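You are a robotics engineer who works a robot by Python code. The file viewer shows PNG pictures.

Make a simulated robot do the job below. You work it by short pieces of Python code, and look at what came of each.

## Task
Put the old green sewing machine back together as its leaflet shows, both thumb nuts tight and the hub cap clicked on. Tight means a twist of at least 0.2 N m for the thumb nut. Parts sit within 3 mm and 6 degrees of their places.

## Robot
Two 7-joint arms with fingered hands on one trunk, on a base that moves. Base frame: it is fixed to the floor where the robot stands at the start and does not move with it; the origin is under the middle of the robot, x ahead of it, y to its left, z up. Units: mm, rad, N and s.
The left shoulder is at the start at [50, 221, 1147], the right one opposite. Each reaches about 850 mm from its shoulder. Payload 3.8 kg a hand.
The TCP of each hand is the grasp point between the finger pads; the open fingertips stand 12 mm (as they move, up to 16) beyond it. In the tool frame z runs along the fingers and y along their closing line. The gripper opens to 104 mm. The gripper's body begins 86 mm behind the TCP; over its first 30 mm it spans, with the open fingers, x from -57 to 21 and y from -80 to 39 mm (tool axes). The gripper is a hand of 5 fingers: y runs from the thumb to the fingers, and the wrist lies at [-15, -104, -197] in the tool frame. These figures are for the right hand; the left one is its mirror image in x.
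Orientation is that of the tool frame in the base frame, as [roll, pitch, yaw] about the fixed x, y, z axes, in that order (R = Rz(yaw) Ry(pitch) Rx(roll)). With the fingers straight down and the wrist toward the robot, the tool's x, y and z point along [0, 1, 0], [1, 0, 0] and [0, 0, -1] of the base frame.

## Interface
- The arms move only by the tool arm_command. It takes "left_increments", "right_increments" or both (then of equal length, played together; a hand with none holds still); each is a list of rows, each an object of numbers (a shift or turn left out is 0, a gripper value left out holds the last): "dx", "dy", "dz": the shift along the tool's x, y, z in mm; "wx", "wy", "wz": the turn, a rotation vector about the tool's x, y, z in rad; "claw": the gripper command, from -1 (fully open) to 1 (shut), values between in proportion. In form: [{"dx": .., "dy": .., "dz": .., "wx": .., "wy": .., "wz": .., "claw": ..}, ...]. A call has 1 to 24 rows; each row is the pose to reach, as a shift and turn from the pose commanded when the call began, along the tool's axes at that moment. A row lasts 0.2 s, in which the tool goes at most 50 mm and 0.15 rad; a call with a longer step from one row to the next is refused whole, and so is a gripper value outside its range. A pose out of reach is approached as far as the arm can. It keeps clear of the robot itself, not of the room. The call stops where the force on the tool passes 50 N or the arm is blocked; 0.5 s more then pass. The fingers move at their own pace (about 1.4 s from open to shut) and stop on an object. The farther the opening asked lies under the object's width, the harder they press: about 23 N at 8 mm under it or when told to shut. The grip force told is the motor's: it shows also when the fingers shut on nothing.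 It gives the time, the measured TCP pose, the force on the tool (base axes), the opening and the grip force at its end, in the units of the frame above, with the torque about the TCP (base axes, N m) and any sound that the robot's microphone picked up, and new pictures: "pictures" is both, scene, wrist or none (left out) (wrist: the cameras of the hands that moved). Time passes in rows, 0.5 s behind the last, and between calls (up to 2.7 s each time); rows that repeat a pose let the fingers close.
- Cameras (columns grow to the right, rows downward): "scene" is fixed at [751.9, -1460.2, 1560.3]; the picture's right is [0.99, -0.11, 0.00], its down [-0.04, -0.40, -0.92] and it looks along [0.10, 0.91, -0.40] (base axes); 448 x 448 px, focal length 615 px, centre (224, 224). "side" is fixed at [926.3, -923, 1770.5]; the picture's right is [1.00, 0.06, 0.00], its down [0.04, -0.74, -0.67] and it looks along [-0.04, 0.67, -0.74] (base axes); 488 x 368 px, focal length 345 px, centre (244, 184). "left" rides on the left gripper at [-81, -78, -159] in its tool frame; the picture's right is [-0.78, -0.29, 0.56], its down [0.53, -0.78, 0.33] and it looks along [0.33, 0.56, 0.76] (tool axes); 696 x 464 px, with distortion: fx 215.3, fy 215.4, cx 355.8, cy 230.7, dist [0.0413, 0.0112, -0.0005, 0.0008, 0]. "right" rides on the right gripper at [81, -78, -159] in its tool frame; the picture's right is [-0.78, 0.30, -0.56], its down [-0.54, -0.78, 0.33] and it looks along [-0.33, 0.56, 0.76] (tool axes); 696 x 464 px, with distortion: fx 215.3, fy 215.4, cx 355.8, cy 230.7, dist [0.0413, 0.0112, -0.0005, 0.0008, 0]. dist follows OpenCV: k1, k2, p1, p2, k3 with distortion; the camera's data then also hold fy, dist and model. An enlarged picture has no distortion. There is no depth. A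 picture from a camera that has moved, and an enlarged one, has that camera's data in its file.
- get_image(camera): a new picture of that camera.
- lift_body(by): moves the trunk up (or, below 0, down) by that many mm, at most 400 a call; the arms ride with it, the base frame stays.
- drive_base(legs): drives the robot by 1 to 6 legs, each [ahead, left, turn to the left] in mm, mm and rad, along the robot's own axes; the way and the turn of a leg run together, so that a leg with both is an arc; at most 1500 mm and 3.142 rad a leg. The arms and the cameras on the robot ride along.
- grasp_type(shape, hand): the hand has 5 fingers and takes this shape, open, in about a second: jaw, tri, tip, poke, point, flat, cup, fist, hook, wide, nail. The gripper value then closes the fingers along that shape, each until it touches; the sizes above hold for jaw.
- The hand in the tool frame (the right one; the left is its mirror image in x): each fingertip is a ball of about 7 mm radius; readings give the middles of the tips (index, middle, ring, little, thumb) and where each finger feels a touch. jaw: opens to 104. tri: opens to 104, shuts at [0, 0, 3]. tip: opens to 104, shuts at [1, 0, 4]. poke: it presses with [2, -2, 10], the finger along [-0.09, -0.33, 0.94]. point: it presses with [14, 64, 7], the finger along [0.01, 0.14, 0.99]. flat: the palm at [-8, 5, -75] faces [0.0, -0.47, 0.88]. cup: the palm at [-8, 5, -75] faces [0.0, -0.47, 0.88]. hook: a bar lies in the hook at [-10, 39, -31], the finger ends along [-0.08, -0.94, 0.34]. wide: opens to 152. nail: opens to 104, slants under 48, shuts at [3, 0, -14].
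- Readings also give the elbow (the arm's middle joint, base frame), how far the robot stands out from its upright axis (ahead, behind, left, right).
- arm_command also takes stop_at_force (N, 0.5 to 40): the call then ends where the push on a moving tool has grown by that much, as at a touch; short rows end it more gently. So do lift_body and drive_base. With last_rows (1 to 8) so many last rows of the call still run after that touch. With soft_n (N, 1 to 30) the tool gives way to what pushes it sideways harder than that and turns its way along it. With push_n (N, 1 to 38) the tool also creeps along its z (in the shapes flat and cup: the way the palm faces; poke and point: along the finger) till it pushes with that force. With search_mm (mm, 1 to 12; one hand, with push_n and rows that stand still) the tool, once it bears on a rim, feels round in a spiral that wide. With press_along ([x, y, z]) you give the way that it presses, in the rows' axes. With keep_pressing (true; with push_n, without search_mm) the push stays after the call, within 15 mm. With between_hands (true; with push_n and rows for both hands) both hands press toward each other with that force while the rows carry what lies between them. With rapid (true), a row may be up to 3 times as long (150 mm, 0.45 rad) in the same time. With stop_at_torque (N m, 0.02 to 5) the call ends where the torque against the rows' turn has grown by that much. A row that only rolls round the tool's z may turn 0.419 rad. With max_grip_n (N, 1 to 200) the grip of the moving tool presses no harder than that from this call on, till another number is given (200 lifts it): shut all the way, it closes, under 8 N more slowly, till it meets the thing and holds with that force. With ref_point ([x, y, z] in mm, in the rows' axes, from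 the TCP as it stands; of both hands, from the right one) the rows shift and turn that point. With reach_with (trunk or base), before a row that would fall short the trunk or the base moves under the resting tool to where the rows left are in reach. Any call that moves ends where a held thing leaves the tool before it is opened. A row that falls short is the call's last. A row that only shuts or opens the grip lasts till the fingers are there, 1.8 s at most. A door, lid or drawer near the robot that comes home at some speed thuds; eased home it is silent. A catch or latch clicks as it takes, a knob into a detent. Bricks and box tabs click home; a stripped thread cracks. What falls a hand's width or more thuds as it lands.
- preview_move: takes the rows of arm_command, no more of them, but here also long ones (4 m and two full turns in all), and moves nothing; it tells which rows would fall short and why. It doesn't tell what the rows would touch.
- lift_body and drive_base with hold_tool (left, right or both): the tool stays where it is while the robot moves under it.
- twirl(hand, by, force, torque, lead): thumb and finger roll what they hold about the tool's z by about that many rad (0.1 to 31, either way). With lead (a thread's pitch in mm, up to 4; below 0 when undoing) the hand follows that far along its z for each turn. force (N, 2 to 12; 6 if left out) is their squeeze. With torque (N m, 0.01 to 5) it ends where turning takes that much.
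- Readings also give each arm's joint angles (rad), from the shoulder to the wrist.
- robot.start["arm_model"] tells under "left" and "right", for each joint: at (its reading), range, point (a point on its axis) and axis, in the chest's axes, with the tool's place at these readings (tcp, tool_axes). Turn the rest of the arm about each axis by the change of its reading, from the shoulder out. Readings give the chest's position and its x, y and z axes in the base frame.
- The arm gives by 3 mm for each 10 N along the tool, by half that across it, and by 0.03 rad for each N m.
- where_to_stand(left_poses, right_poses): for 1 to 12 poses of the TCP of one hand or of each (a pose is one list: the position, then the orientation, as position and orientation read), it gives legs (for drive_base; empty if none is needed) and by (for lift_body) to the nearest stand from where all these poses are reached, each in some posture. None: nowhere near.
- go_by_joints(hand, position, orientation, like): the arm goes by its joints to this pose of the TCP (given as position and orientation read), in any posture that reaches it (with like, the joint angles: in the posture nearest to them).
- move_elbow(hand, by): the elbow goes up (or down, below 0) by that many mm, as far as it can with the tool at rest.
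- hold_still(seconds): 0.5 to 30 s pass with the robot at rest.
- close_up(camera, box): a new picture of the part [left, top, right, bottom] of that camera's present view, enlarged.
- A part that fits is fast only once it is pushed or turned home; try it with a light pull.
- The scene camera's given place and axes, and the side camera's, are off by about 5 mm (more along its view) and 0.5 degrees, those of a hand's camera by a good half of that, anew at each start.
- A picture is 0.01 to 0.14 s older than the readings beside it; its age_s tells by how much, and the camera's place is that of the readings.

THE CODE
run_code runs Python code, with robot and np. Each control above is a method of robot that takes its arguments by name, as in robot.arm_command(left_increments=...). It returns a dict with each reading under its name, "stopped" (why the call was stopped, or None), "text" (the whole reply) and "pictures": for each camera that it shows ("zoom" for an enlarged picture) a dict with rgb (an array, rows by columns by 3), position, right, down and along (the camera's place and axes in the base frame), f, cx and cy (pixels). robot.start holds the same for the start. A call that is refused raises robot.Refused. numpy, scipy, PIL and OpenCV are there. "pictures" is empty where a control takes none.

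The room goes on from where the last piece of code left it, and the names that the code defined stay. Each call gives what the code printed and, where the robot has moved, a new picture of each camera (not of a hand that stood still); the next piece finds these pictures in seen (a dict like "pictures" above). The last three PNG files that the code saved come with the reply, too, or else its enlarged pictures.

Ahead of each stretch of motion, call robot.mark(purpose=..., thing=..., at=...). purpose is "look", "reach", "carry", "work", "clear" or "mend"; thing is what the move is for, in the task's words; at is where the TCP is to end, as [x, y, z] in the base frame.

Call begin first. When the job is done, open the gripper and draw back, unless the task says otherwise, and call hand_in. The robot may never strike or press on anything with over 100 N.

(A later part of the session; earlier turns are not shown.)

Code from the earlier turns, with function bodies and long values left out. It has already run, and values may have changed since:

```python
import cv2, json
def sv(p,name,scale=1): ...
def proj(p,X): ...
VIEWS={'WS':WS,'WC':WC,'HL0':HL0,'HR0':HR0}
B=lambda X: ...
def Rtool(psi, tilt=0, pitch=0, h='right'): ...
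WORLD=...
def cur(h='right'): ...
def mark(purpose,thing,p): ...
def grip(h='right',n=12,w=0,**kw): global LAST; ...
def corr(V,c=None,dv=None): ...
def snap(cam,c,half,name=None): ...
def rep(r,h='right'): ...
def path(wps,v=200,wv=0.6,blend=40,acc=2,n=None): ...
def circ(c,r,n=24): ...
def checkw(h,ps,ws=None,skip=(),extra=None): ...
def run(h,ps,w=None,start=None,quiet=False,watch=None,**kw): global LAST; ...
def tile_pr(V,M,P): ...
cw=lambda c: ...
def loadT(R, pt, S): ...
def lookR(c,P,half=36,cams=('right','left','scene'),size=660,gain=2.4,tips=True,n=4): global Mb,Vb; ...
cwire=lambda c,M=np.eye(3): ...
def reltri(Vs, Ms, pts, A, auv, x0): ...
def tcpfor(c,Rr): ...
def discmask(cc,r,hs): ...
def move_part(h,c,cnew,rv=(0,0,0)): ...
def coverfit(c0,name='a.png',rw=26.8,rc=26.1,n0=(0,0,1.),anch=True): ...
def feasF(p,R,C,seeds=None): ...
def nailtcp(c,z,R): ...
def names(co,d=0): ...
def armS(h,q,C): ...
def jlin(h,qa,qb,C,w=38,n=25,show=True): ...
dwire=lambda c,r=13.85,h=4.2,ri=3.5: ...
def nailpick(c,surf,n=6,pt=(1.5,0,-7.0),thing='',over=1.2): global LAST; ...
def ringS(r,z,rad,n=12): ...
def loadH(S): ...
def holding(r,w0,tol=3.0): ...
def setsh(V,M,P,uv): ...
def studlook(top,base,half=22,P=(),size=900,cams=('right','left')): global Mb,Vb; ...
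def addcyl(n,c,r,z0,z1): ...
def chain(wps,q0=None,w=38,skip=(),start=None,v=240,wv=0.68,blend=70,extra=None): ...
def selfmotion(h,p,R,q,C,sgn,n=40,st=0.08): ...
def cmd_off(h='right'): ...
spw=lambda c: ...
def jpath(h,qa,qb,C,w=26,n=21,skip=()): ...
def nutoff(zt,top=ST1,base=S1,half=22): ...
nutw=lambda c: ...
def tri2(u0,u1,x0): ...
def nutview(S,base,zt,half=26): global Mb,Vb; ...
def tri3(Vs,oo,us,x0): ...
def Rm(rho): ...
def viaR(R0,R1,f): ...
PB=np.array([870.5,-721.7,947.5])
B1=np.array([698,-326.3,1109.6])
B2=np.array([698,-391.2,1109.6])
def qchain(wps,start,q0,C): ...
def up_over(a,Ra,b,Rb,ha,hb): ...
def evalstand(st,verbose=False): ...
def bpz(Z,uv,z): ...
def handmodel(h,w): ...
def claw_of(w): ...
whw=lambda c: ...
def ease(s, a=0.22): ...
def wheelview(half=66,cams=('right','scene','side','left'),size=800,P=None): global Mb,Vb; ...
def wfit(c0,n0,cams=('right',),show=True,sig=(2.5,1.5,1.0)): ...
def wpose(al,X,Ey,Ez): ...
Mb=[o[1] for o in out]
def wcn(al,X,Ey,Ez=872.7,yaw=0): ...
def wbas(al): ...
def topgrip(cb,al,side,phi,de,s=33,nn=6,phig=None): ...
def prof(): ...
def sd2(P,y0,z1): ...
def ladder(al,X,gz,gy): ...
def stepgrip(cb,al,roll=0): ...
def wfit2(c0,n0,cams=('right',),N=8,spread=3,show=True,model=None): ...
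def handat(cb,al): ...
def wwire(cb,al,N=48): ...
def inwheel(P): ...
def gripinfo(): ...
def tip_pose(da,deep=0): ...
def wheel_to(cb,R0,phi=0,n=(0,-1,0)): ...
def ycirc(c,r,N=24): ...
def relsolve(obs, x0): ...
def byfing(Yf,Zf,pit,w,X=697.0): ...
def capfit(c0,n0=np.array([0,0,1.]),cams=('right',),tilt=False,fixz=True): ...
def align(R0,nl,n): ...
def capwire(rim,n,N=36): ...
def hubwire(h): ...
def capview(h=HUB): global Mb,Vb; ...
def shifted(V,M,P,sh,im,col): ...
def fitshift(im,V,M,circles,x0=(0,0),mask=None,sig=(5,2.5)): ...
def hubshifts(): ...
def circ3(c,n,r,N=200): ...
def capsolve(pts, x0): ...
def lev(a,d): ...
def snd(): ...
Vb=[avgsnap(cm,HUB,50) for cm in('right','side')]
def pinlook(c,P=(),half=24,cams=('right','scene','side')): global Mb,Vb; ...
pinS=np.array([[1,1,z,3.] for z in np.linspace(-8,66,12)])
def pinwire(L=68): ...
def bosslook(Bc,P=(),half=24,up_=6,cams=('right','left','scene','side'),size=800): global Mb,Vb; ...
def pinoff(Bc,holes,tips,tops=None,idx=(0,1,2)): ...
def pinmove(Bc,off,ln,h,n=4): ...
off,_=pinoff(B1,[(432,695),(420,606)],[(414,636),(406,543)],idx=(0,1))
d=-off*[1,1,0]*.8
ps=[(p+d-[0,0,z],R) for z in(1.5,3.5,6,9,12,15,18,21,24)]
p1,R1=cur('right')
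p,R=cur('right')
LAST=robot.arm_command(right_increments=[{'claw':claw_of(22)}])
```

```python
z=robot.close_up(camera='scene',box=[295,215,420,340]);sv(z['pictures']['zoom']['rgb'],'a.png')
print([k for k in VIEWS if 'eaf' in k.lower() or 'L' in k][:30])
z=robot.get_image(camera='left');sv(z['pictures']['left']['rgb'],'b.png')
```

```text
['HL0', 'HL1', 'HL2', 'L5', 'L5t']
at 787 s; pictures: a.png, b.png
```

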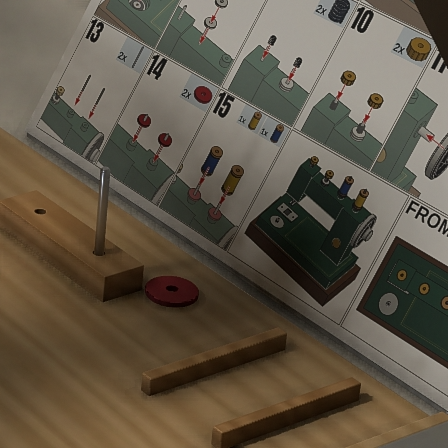

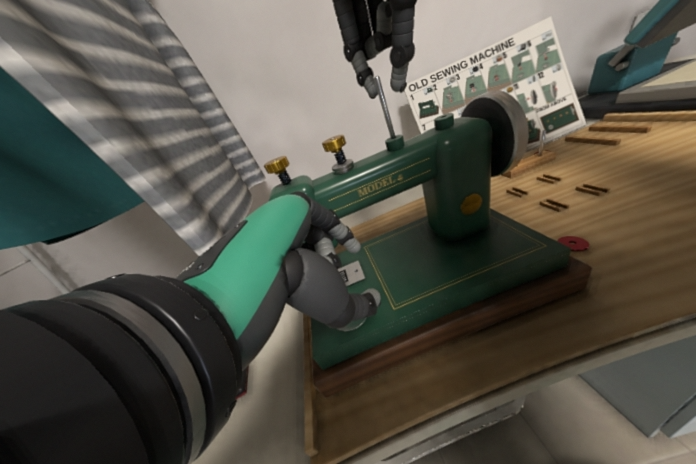

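```python
WORLD['pin1']=([690,-331,1109],[703,-318,1173],3)
p,R=cur('right');Rp=Rtool(0);pa=PB+[-1,1.5,19]
wps=[(p+[0,0,36],R),(np.array([790,-470,1170]),viaR(R,Rp,.4)),(pa+[-6,14,50],Rp),(pa,Rp)]
ps,Q,info=chain(wps,w=22,v=235,blend=30);print(info);hc=checkw('right',ps)
mark('reach','spool pin',PB-[0,0,8])
r=run('right',ps,watch=.5)
pinlook(PB+[0,0,6],np.r_[circ(PB,2.75,10)[0],np.linspace(PB,PB-[0,0,30],7)],half=30)
z=robot.get_image(camera='right');sv(z['pictures']['right']['rgb'],'b.png')
```

```text
{'n': 18, 'err': 0.1, 'm': 0.61, 'dq': 0.1, 'q6min': 0.73, 'arm': (161, 'presslid'), 'hand': ('tips/pinB', 12.4), 'end': [1.15, 0.96, -1.49, 1.31, 0.92, -0.73, 0.82]}
18 rows; hand [3, 5, 17, 44, 60, 49, 53, 73, 105, 130, 129, 92, 55, 30, 18, 14, 12, 12] ('tips/pin1', 3.1) arm (161, 'presslid') ikerr 0.1 margin 0.61 end [ 1.15  0.96 -1.49  1.31  0.92 -0.73  0.81]
  steps 46 0.045 every row is in reach
t=791.1 stop=None right p=[ 873.49 -718.94  965.77] ang=(0.25, -0.07, 0.22) F=[ 0.  -0.4  0.6] M=[ 0.03  0.01 -0.02] open=21.6 grip=0.1 elbow=[ 485. -867. 1271.] q=[1.148, 0.956, -1.482, 1.3, 0.93, -0.728, 0.798]
   tips [1.3, 18.7, 3.9] [0.0, -19.4, 3.4] {"right joints allow a turn about the tool's z of": [1.571, -0.349]}
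   lag [-0.  -1.4  1.4]
at 791 s; pictures: scene, right, side, a.png, b.png
```

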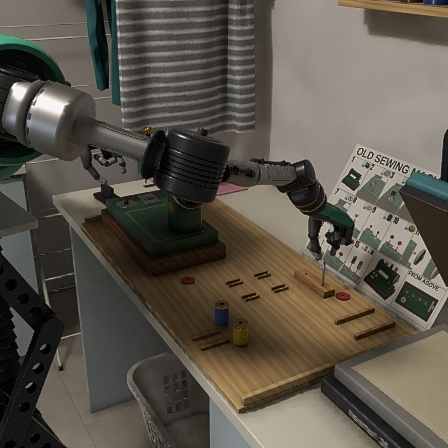

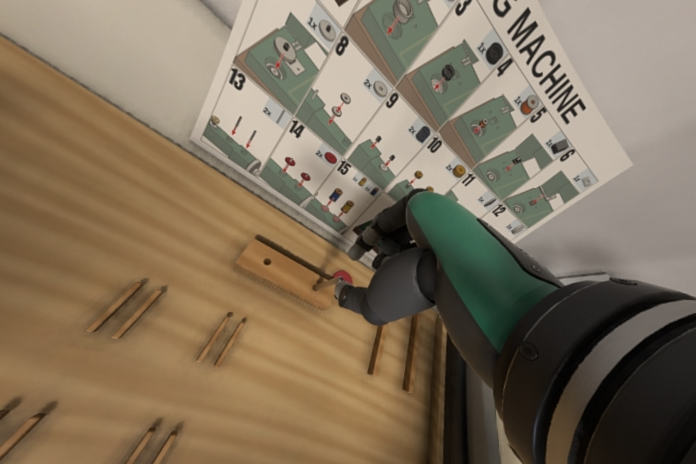

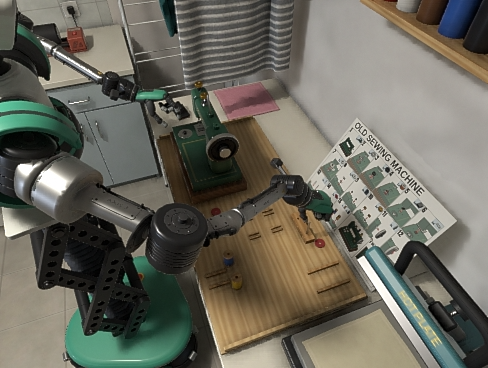

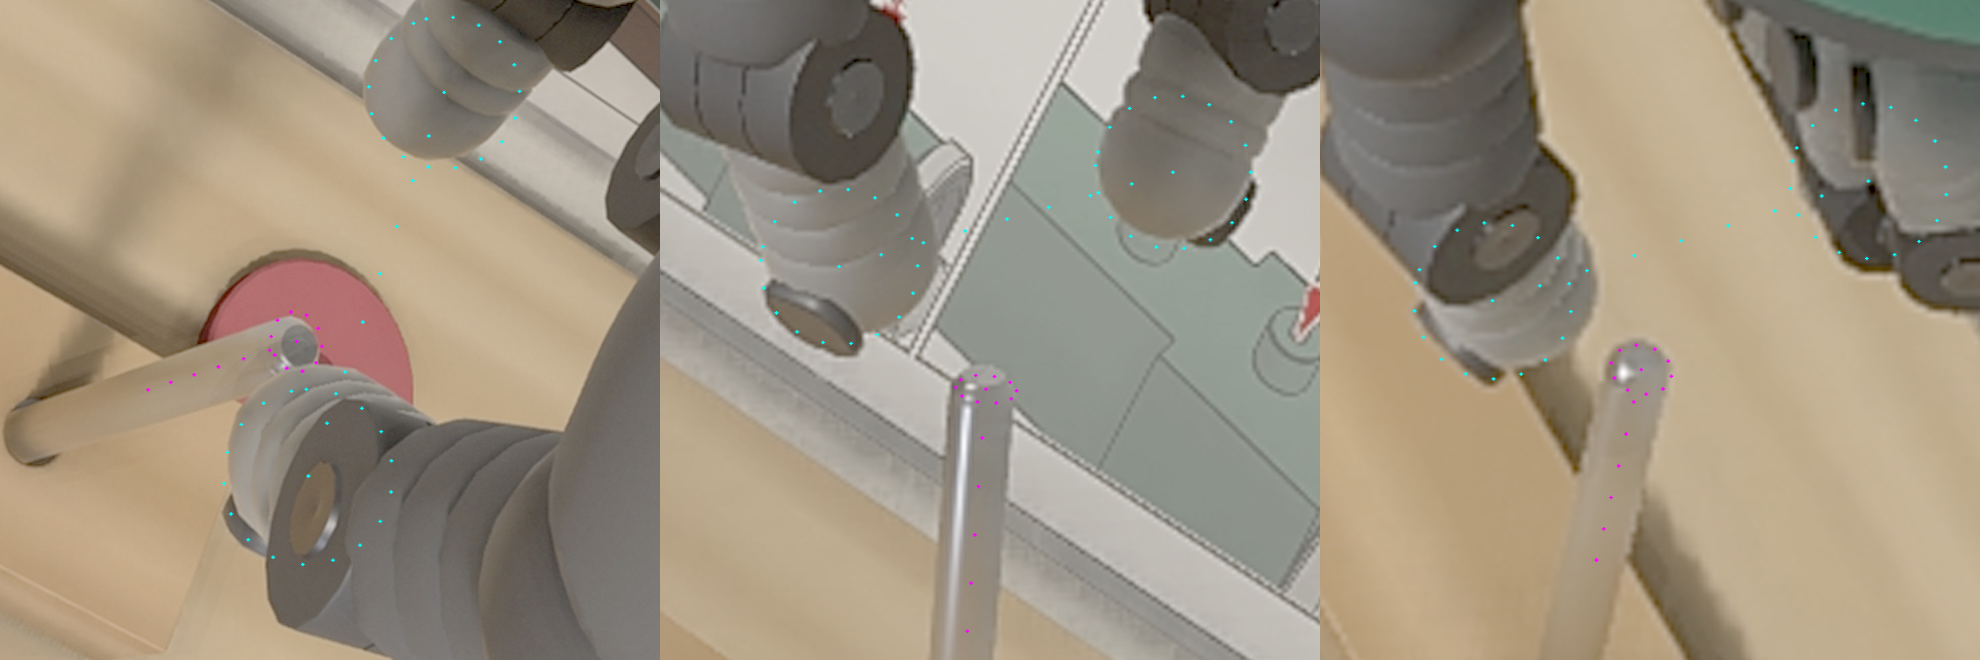

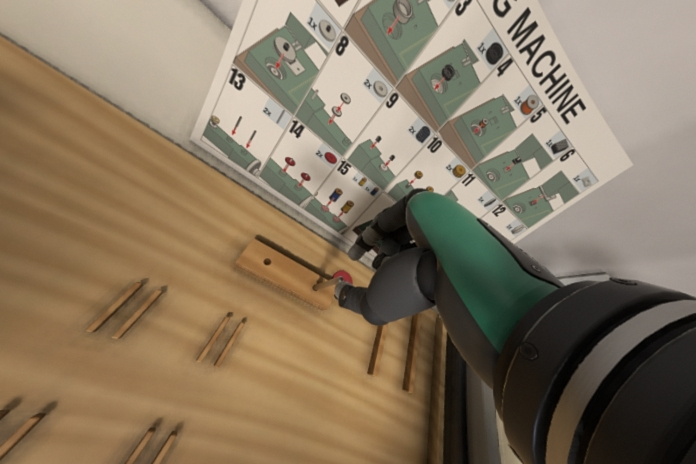

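```python
p,R=cur('right');A=p+R@[-.7,-0.3,2.5]
obs=[(V,M,A,tile_pr(V,M,A)+np.array(s_),uv) for V,M,s_,uv in zip(Vb,Mb,((-2,-8),(8,-3),(8,-5)),((298,345),(325,376),(318,358)))]
x,res=relsolve(obs,PB);xl=R.T@(x-p);print(x,res,'tool',xl.round(1))
def leafrect(V,y0,y1,s0,s1,k=10):
    ys=np.arange(y0,y1,-1/k);ss=np.arange(s1,s0,-1/k);Y,S=np.meshgrid(ys,ss);e=np.array([148,0,263.])/301.8
    P=np.array([962,0,859.])+Y[...,None]*np.array([0,1.,0])+S[...,None]*e
    uv=proj(corr(V),B(P.reshape(-1,3))).reshape(*Y.shape,2)
    return cv2.remap(V['rgb'],uv[...,0].astype(np.float32),uv[...,1].astype(np.float32),cv2.INTER_CUBIC)
cen=np.array([962,-625,859.])+48*np.array([148,0,263.])/301.8
V=snap('right',cen,48);im=leafrect(V,-585,-670,8,90,12);sv(np.clip(im*1.5,0,255).astype(np.uint8),'a.png')
cen=np.array([962,-700,859.])+48*np.array([148,0,263.])/301.8
V=snap('right',cen,48);im=leafrect(V,-660,-745,8,90,12);sv(np.clip(im*1.5,0,255).astype(np.uint8),'b.png')
cen=np.array([962,-555,859.])+48*np.array([148,0,263.])/301.8
V=snap('right',cen,48);im=leafrect(V,-515,-600,8,90,12);sv(np.clip(im*1.5,0,255).astype(np.uint8),'c.png')
```

```text
[ 869.1 -721.8  949. ] [ 0.04 -0.14 -0.19 -0.12  0.    0.19] tool [-2.9 -4.5 16.8]
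at 791 s; pictures: a.png, b.png, c.png
```

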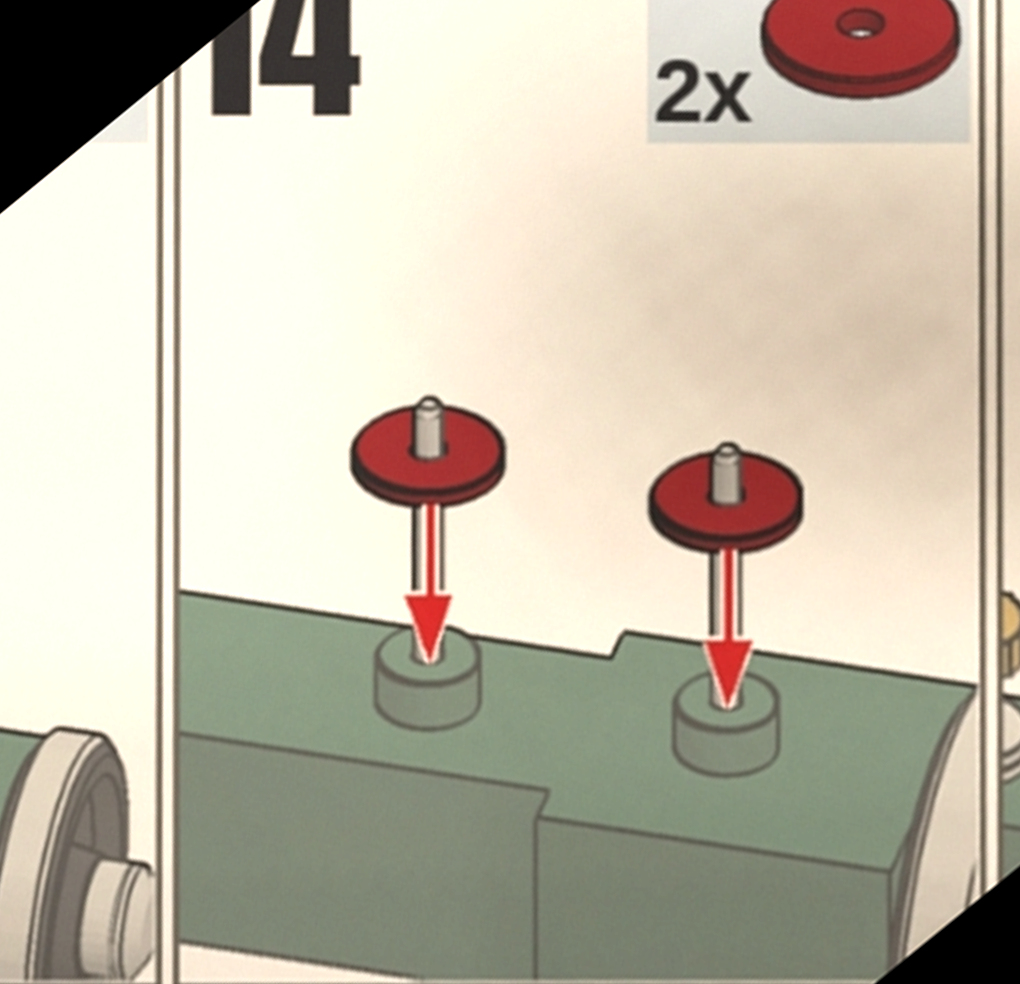

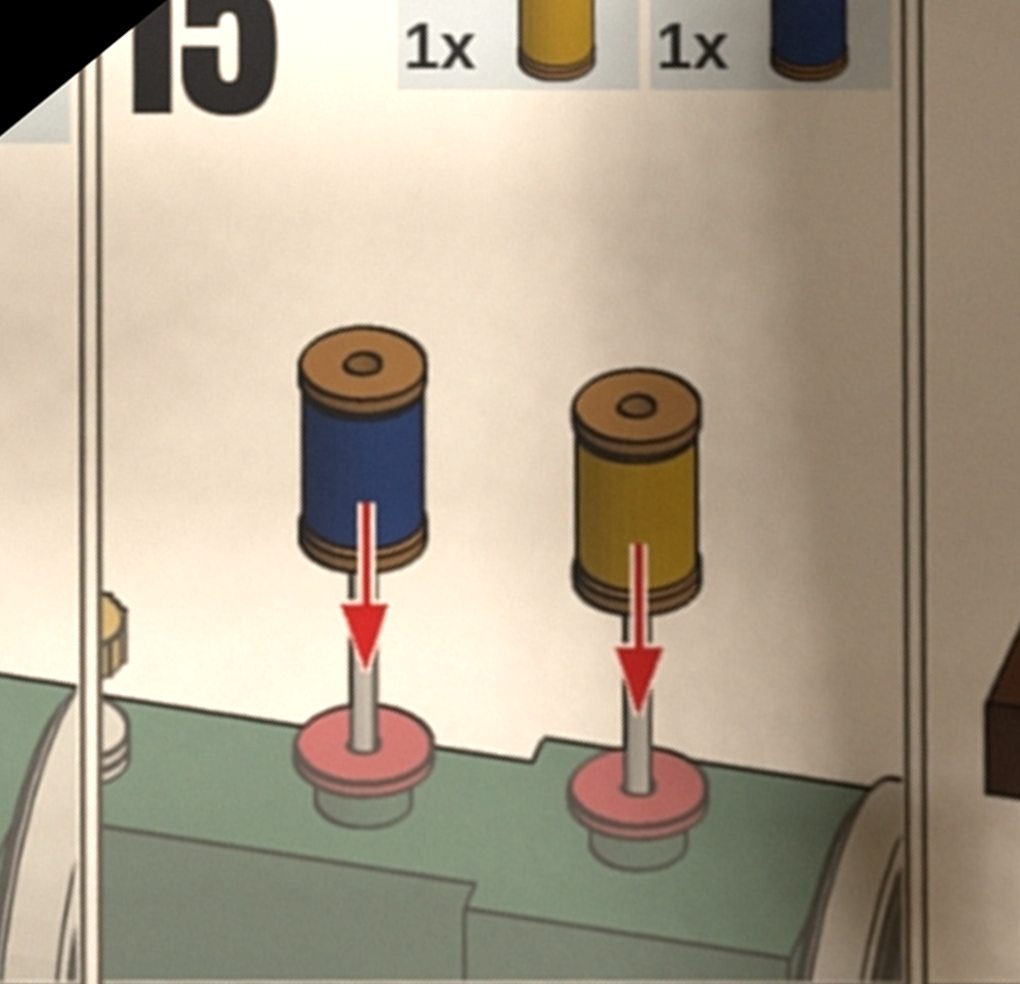

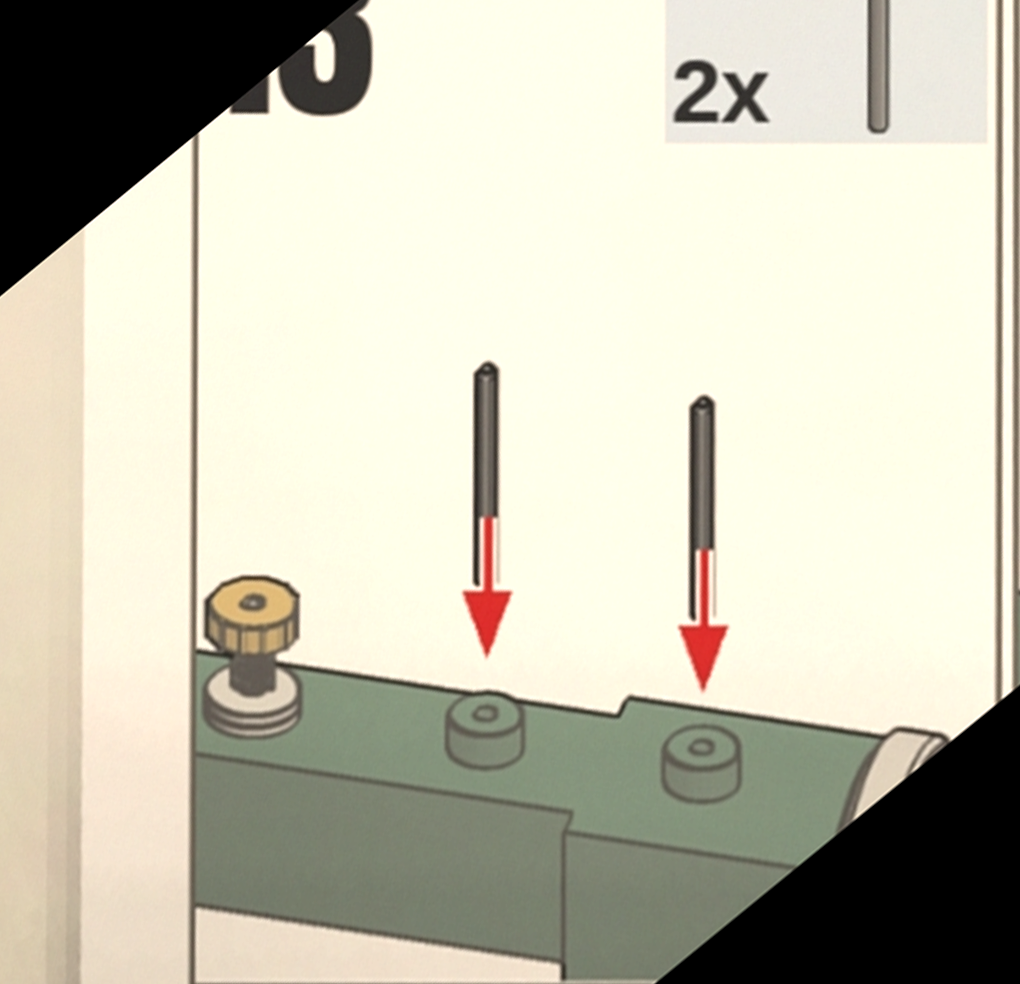

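```python
p,R=cur('right');d=R@(xl-np.array([-1.3,1.0,-7.5]))
ps=[(p+d*np.array([min(1,f*2.2),min(1,f*2.2),f]),R) for f in(.15,.42,.72,.92,1)]
r=run('right',ps,w=[None,None,None,15,None]);print(LAST['right_fingertips'],LAST.get('right_touch'))
pinlook(PB-[0,0,5],np.r_[circ(PB,2.75,10)[0],np.linspace(PB,PB-[0,0,30],7)],half=24)
```

```text
t=792.6 stop=None right p=[ 868.31 -720.66  941.14] ang=(0.3, -0.14, 0.4) F=[ 1.  -0.3  0.4] M=[ 0.01  0.01 -0.03] open=12.4 grip=0.0 elbow=[ 483. -867. 1260.] q=[1.103, 0.942, -1.485, 1.276, 0.894, -0.682, 0.826]
   tips [0.2, 14.2, 4.0] [0.3, -14.3, 2.8] {"right joints allow a turn about the tool's z of": [1.571, -0.175]}
   lag [ 0.2 -1.2  1.9]
[[0.2, 14.2, 4.0], [-10.0, -4.6, -46.7], [-25.7, -7.0, -55.8], [-36.8, -8.0, -62.4], [0.3, -14.3, 2.8]] None
at 793 s; pictures: scene, right, side, a.png
```

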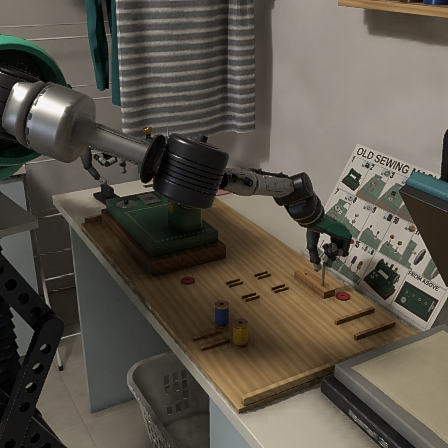

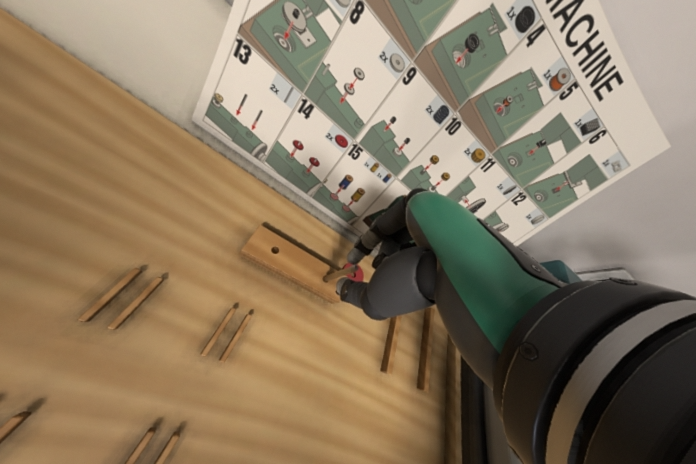

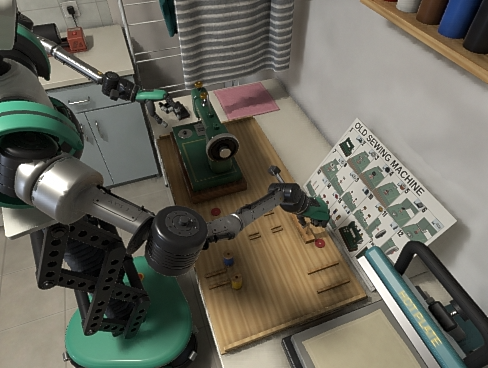

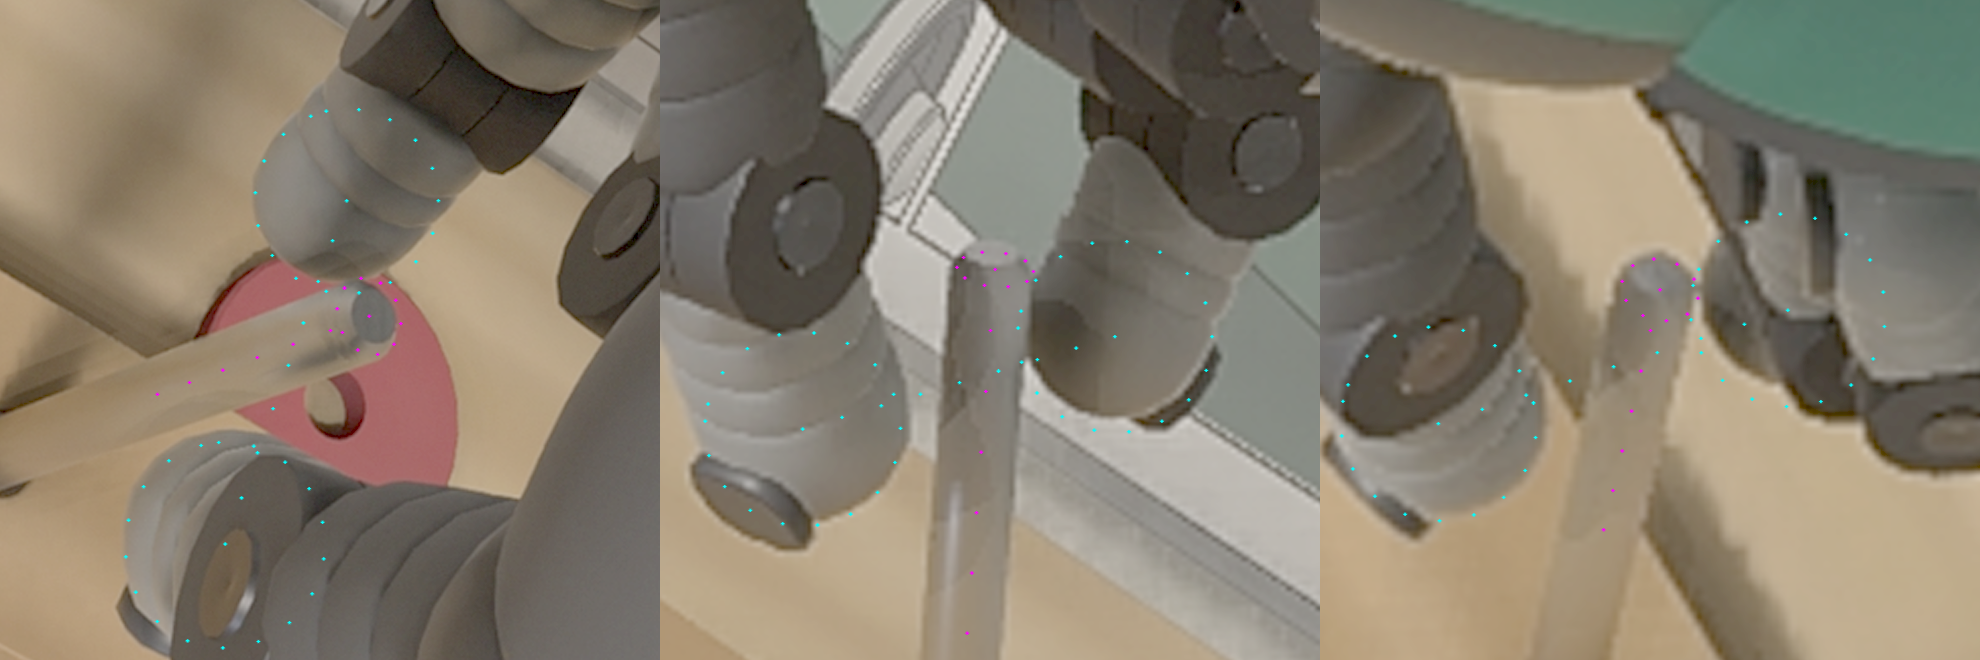

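```python
p,R=cur('right');A=p+R@[-.7,0,2.5]
obs=[(V,M,A,tile_pr(V,M,A)+np.array(s_),uv) for V,M,s_,uv in zip(Vb,Mb,((-3,-10),(7,-8),(8,-8)),((374,315),(332,253),(337,274)))]
x,res=relsolve(obs,PB);xl=R.T@(x-p);print(x,res,'tool',xl.round(1))
if abs(xl[0]+1.2)<1.0:
    grip('right',5);print(LAST['right_fingertips'],LAST.get('right_touch'))
    pinlook(PB-[0,0,5],half=24)
```

```text
[ 869.5 -721.8  948.8] [-0.15  0.04  0.02 -0.35  0.09  0.2 ] tool [-1.1  1.2 -7.7]
t=793.5 stop=None right p=[ 868.21 -720.83  941.15] ang=(0.29, -0.11, 0.39) F=[-0.2 -0.   0. ] M=[-0.01  0.03  0.  ] open=0.2 grip=4.7 elbow=[ 483. -867. 1260.] q=[1.103, 0.944, -1.485, 1.276, 0.892, -0.682, 0.827]
   tips [0.9, 8.7, 4.6] [0.0, -7.1, 4.1] {'right_mean force': [-0.09, -0.11, 0.11], 'right_touch': [[0.1, 3.8, 4.4], None, None, None, [-0.8, -1.7, 3.8]], "right joints allow a turn about the tool's z of": [1.571, -0.175]}
   lag [ 0.4 -1.1  2.6]
[[0.9, 8.7, 4.6], [-7.6, -4.0, -48.6], [-25.6, -7.0, -57.5], [-35.5, -7.4, -63.1], [0.0, -7.1, 4.1]] [[0.1, 3.8, 4.4], None, None, None, [-0.8, -1.7, 3.8]]
at 794 s; pictures: scene, right, side, a.png
```

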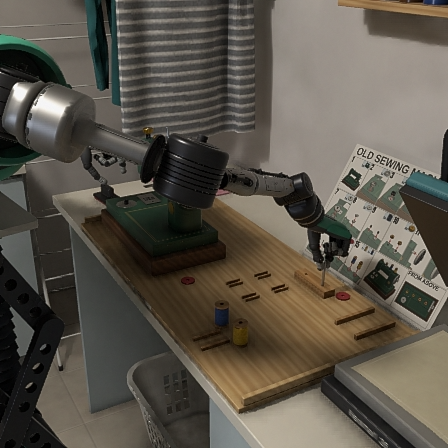

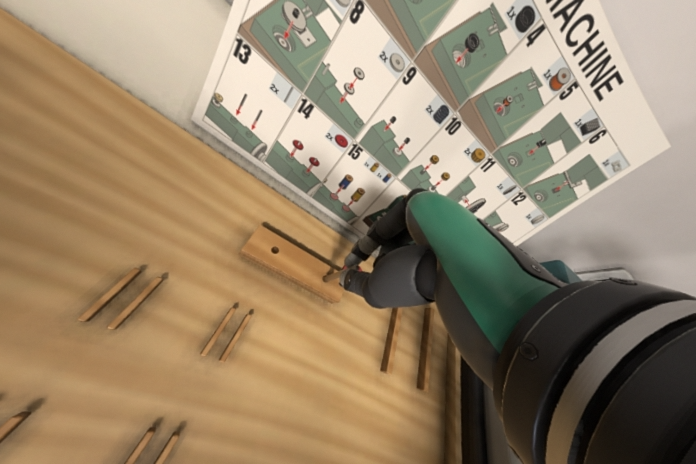

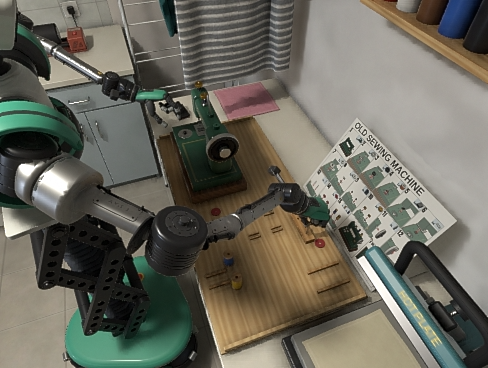

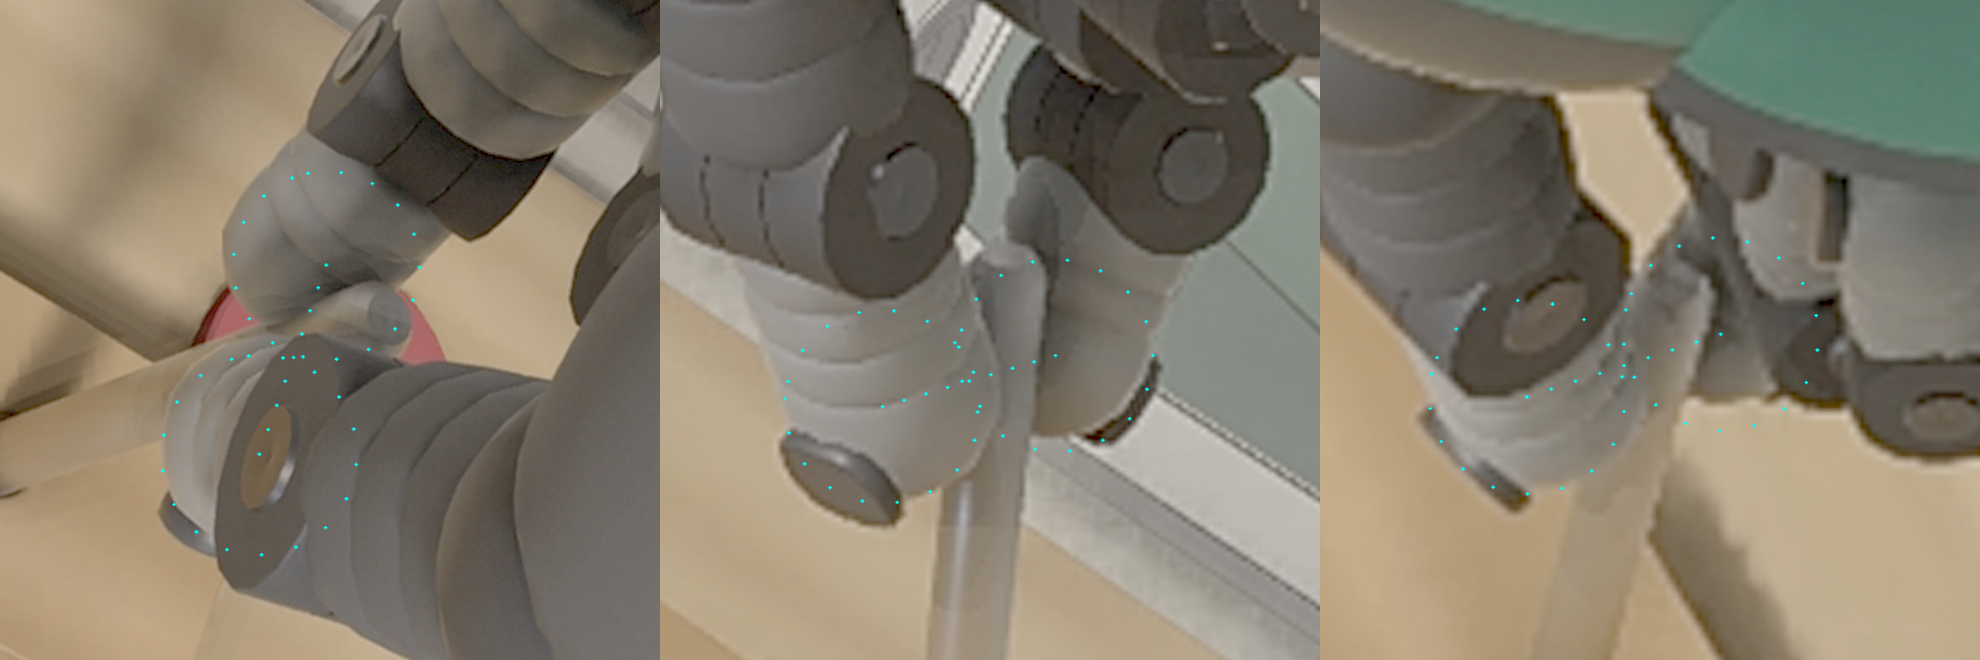

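```python
p,R=cur('right');Rb=Rtool(25);pb=B2+[0,0,76.5]-Rb@np.array([-.5,1,0])
WORLD.pop('pinB',None)
wps=[(p+[0,0,58],R),(np.array([815,-520,1180]),viaR(R,Rb,.6)),(pb+[14,-12,26],Rb),(pb,Rb)]
ps,Q,info=chain(wps,w=6,v=220,blend=30);print(info)
hc=checkw('right',ps,extra=pinS);print([(x[0]-p).round(1).tolist() for x in ps[:4]],hc[8:14])
assert min(c[1] for c in hc[2:-4])>12
mark('carry','spool pin',pb-[0,0,20])
r=run('right',ps,watch=.5);print(LAST['right_fingertips'],LAST.get('right_touch'))
bosslook(B2,half=24,up_=10,cams=('left','scene','right','side'),size=800)
```

```text
{'n': 18, 'err': 0.0, 'm': 0.61, 'dq': 0.09, 'q6min': 0.68, 'arm': (160, 'presslid'), 'hand': ('tips/pin1', 50.0), 'end': [1.5, 0.58, -1.39, 1.91, 0.99, -1.39, 1.06]}
18 rows; hand [-13, 0, 27, 60, 88, 116, 149, 129, 107, 74, 36, 16, 33, 25, 15, 10, 8, 7] ('load/holder', -13.3) arm (159, 'presslid') ikerr 0.0 margin 0.6 end [ 1.5   0.58 -1.39  1.9   1.   -1.4   1.06]
  steps 43 0.046 every row is in reach
[[0.0, 0.0, 5.0], [0.0, 0.0, 19.0], [-0.5, 2.0, 46.0], [-6.1, 23.1, 78.8]] [('load/wheel', 107.0), ('load/wheel', 74.2), ('load/wheel', 36.0), ('load/wheel', 16.4), ('load/wheel', 33.8), ('load/boss2', 25.8)]
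t=797.5 stop=None right p=[ 695.38 -389.98 1187.45] ang=(24.89, 0.04, -0.28) F=[ 0.3 -0.   0. ] M=[-0.03  0.    0.  ] open=1.8 grip=2.7 elbow=[ 554. -772. 1336.] q=[1.515, 0.581, -1.395, 1.902, 1.014, -1.398, 1.061]
   tips [1.2, 8.8, 4.4] [-0.3, -6.8, 3.0] {'right_touch': [[0.4, 3.4, 3.8], None, None, None, [-0.6, -1.7, 3.4]], "right joints allow a turn about the tool's z of": [2.618, -2.618]}
   lag [ 2.4 -2.5  0.7]
[[1.2, 8.8, 4.4], [-7.6, -2.6, -54.1], [-24.8, -6.7, -61.3], [-35.9, -7.5, -66.2], [-0.3, -6.8, 3.0]] [[0.4, 3.4, 3.8], None, None, None, [-0.6, -1.7, 3.4]]
at 798 s; pictures: scene, right, side, a.png
```

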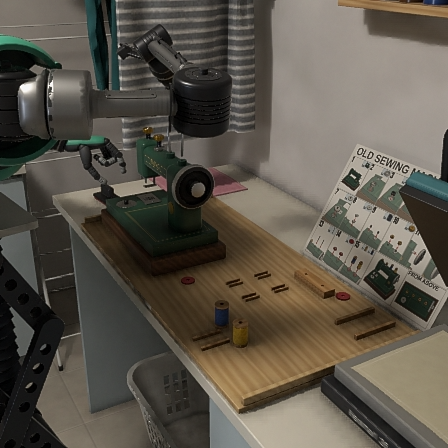

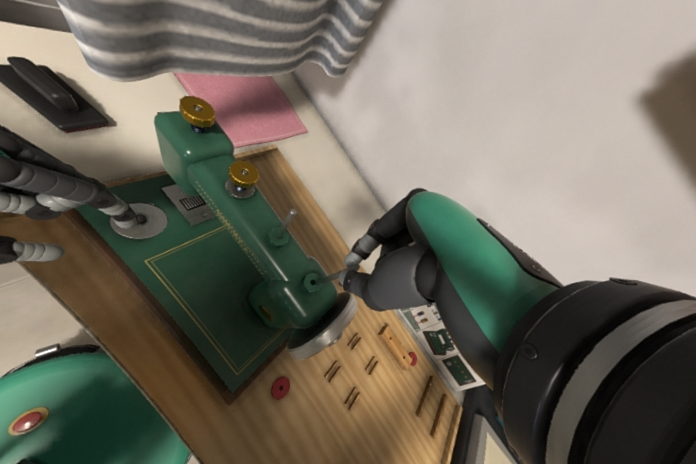

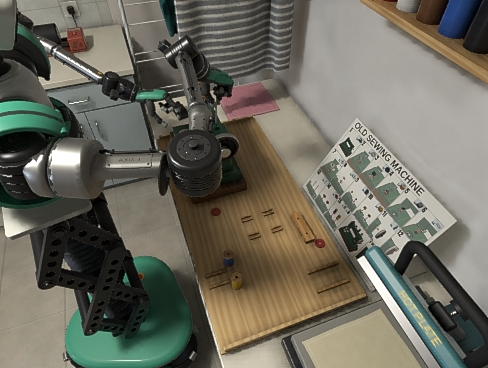

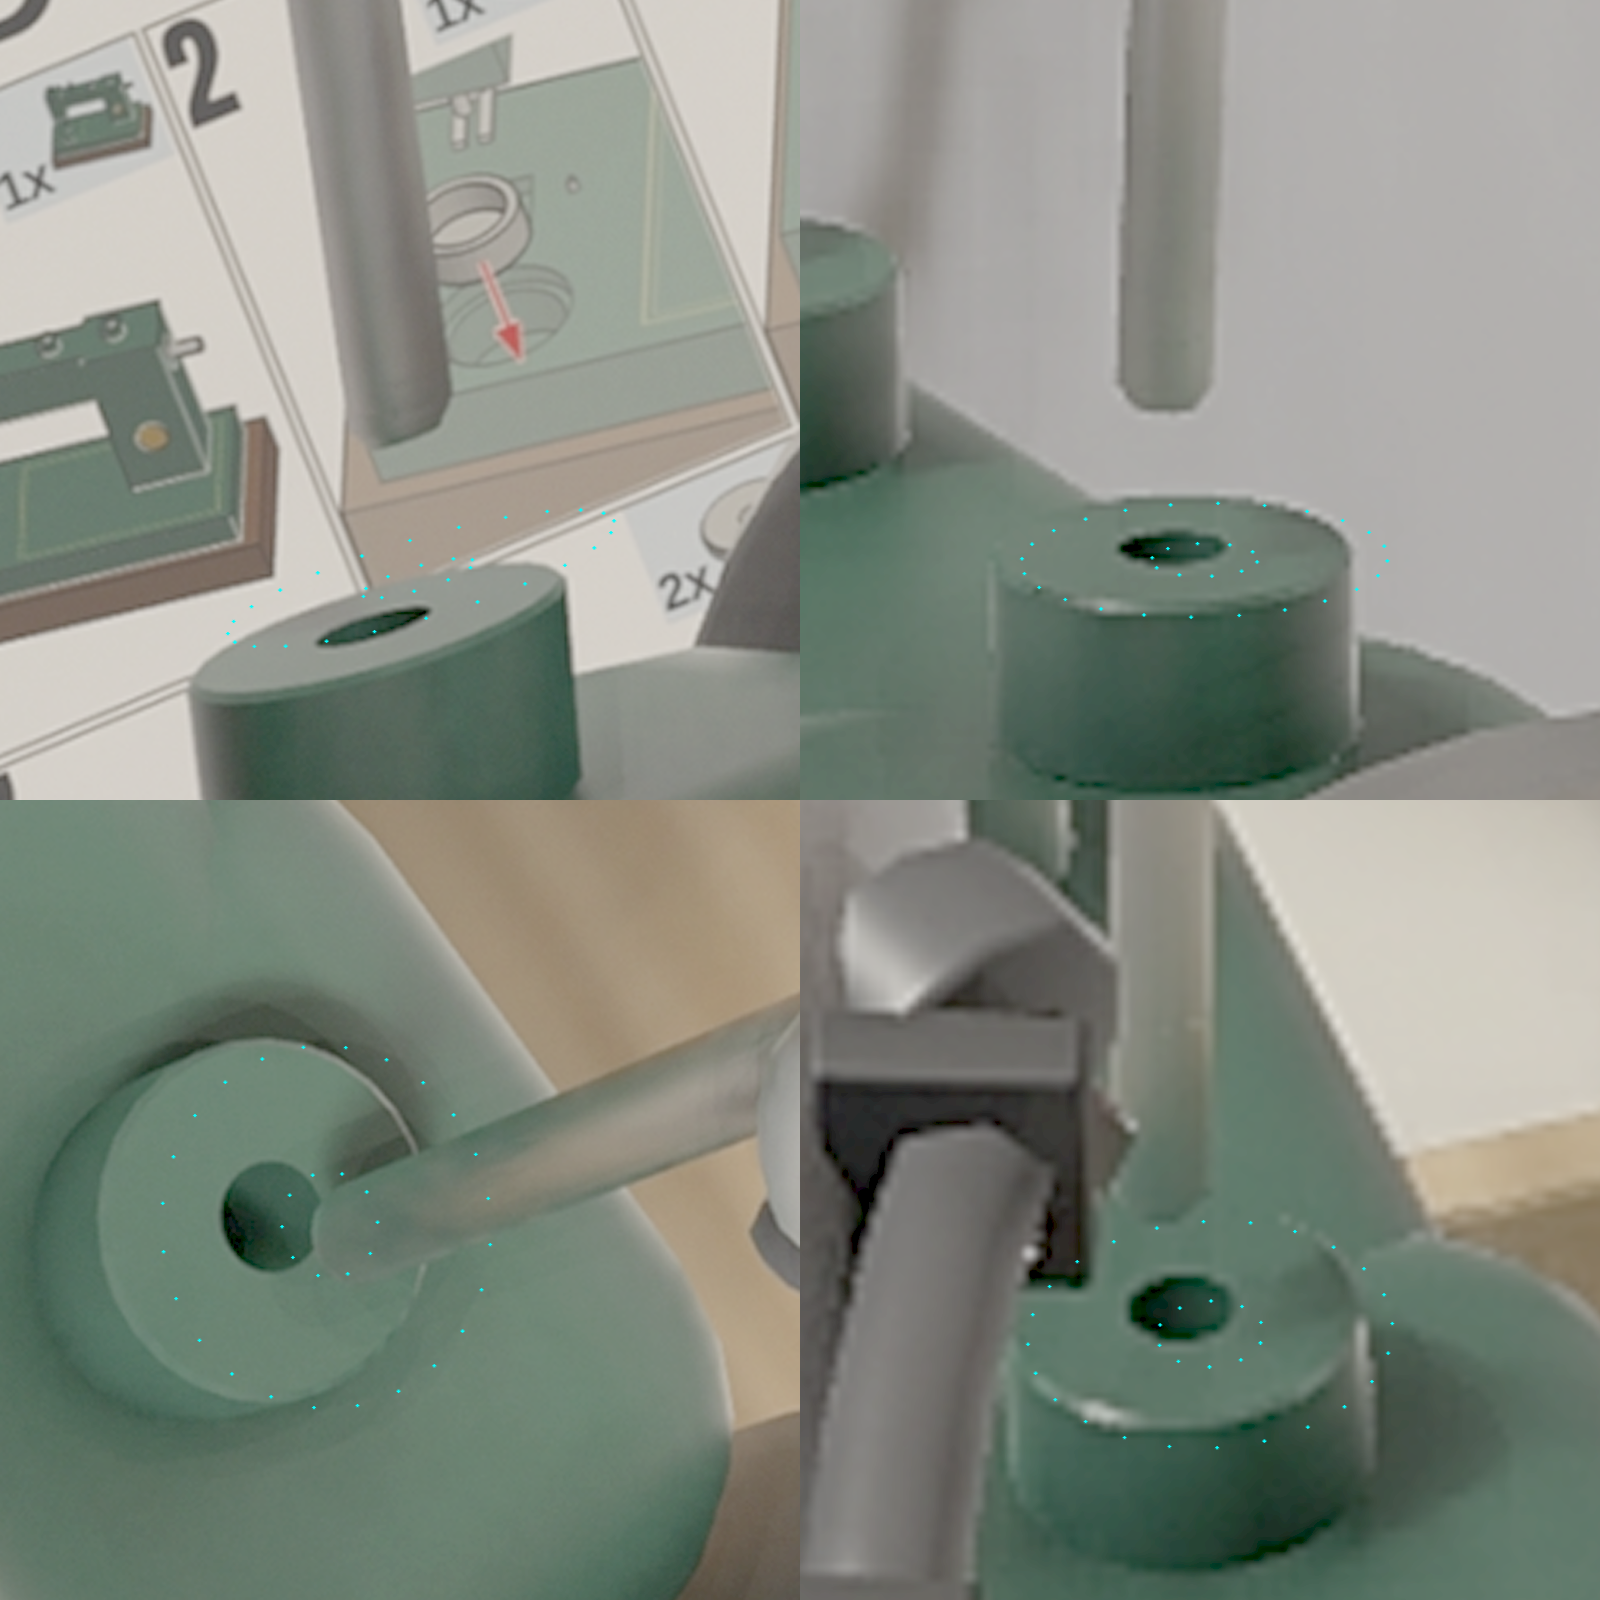

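```python
off,ln=pinoff(B2,[(374,627),(373,548),(271,417)],[(405,437),(365,406),(338,432)],[(0,(345,0)),(1,(380,0))],idx=(0,1,2))
p,R=cur('right');tg=pinmove(B2,off,ln,2.8)
r=run('right',path([(p,R),tg],n=4));print(LAST.get('right_touch'))
bosslook(B2,half=20,up_=8,cams=('left','scene'),size=900)
```

```text
tip offset [-1.5 -1.8  9.8] [-0.36  0.31 -0.35 -0.11  0.22  0.17]
lean deg [4.1 0.4]
t=798.6 stop=None right p=[ 694.33 -389.41 1181.73] ang=(24.86, 1.34, 3.49) F=[0.4 0.2 1.2] M=[-0.04  0.03  0.  ] open=1.8 grip=2.7 elbow=[ 552. -776. 1332.] q=[1.501, 0.595, -1.421, 1.965, 0.916, -1.388, 1.115]
   tips [1.2, 8.8, 4.4] [-0.3, -6.8, 3.0] {'right_touch': [[0.5, 4.0, 5.1], None, None, None, [-1.0, -0.6, 2.5]], "right joints allow a turn about the tool's z of": [2.269, -3.491]}
   lag [-0.1 -2.  -0.4]
[[0.5, 4.0, 5.1], None, None, None, [-1.0, -0.6, 2.5]]
at 799 s; pictures: scene, right, side, a.png
```

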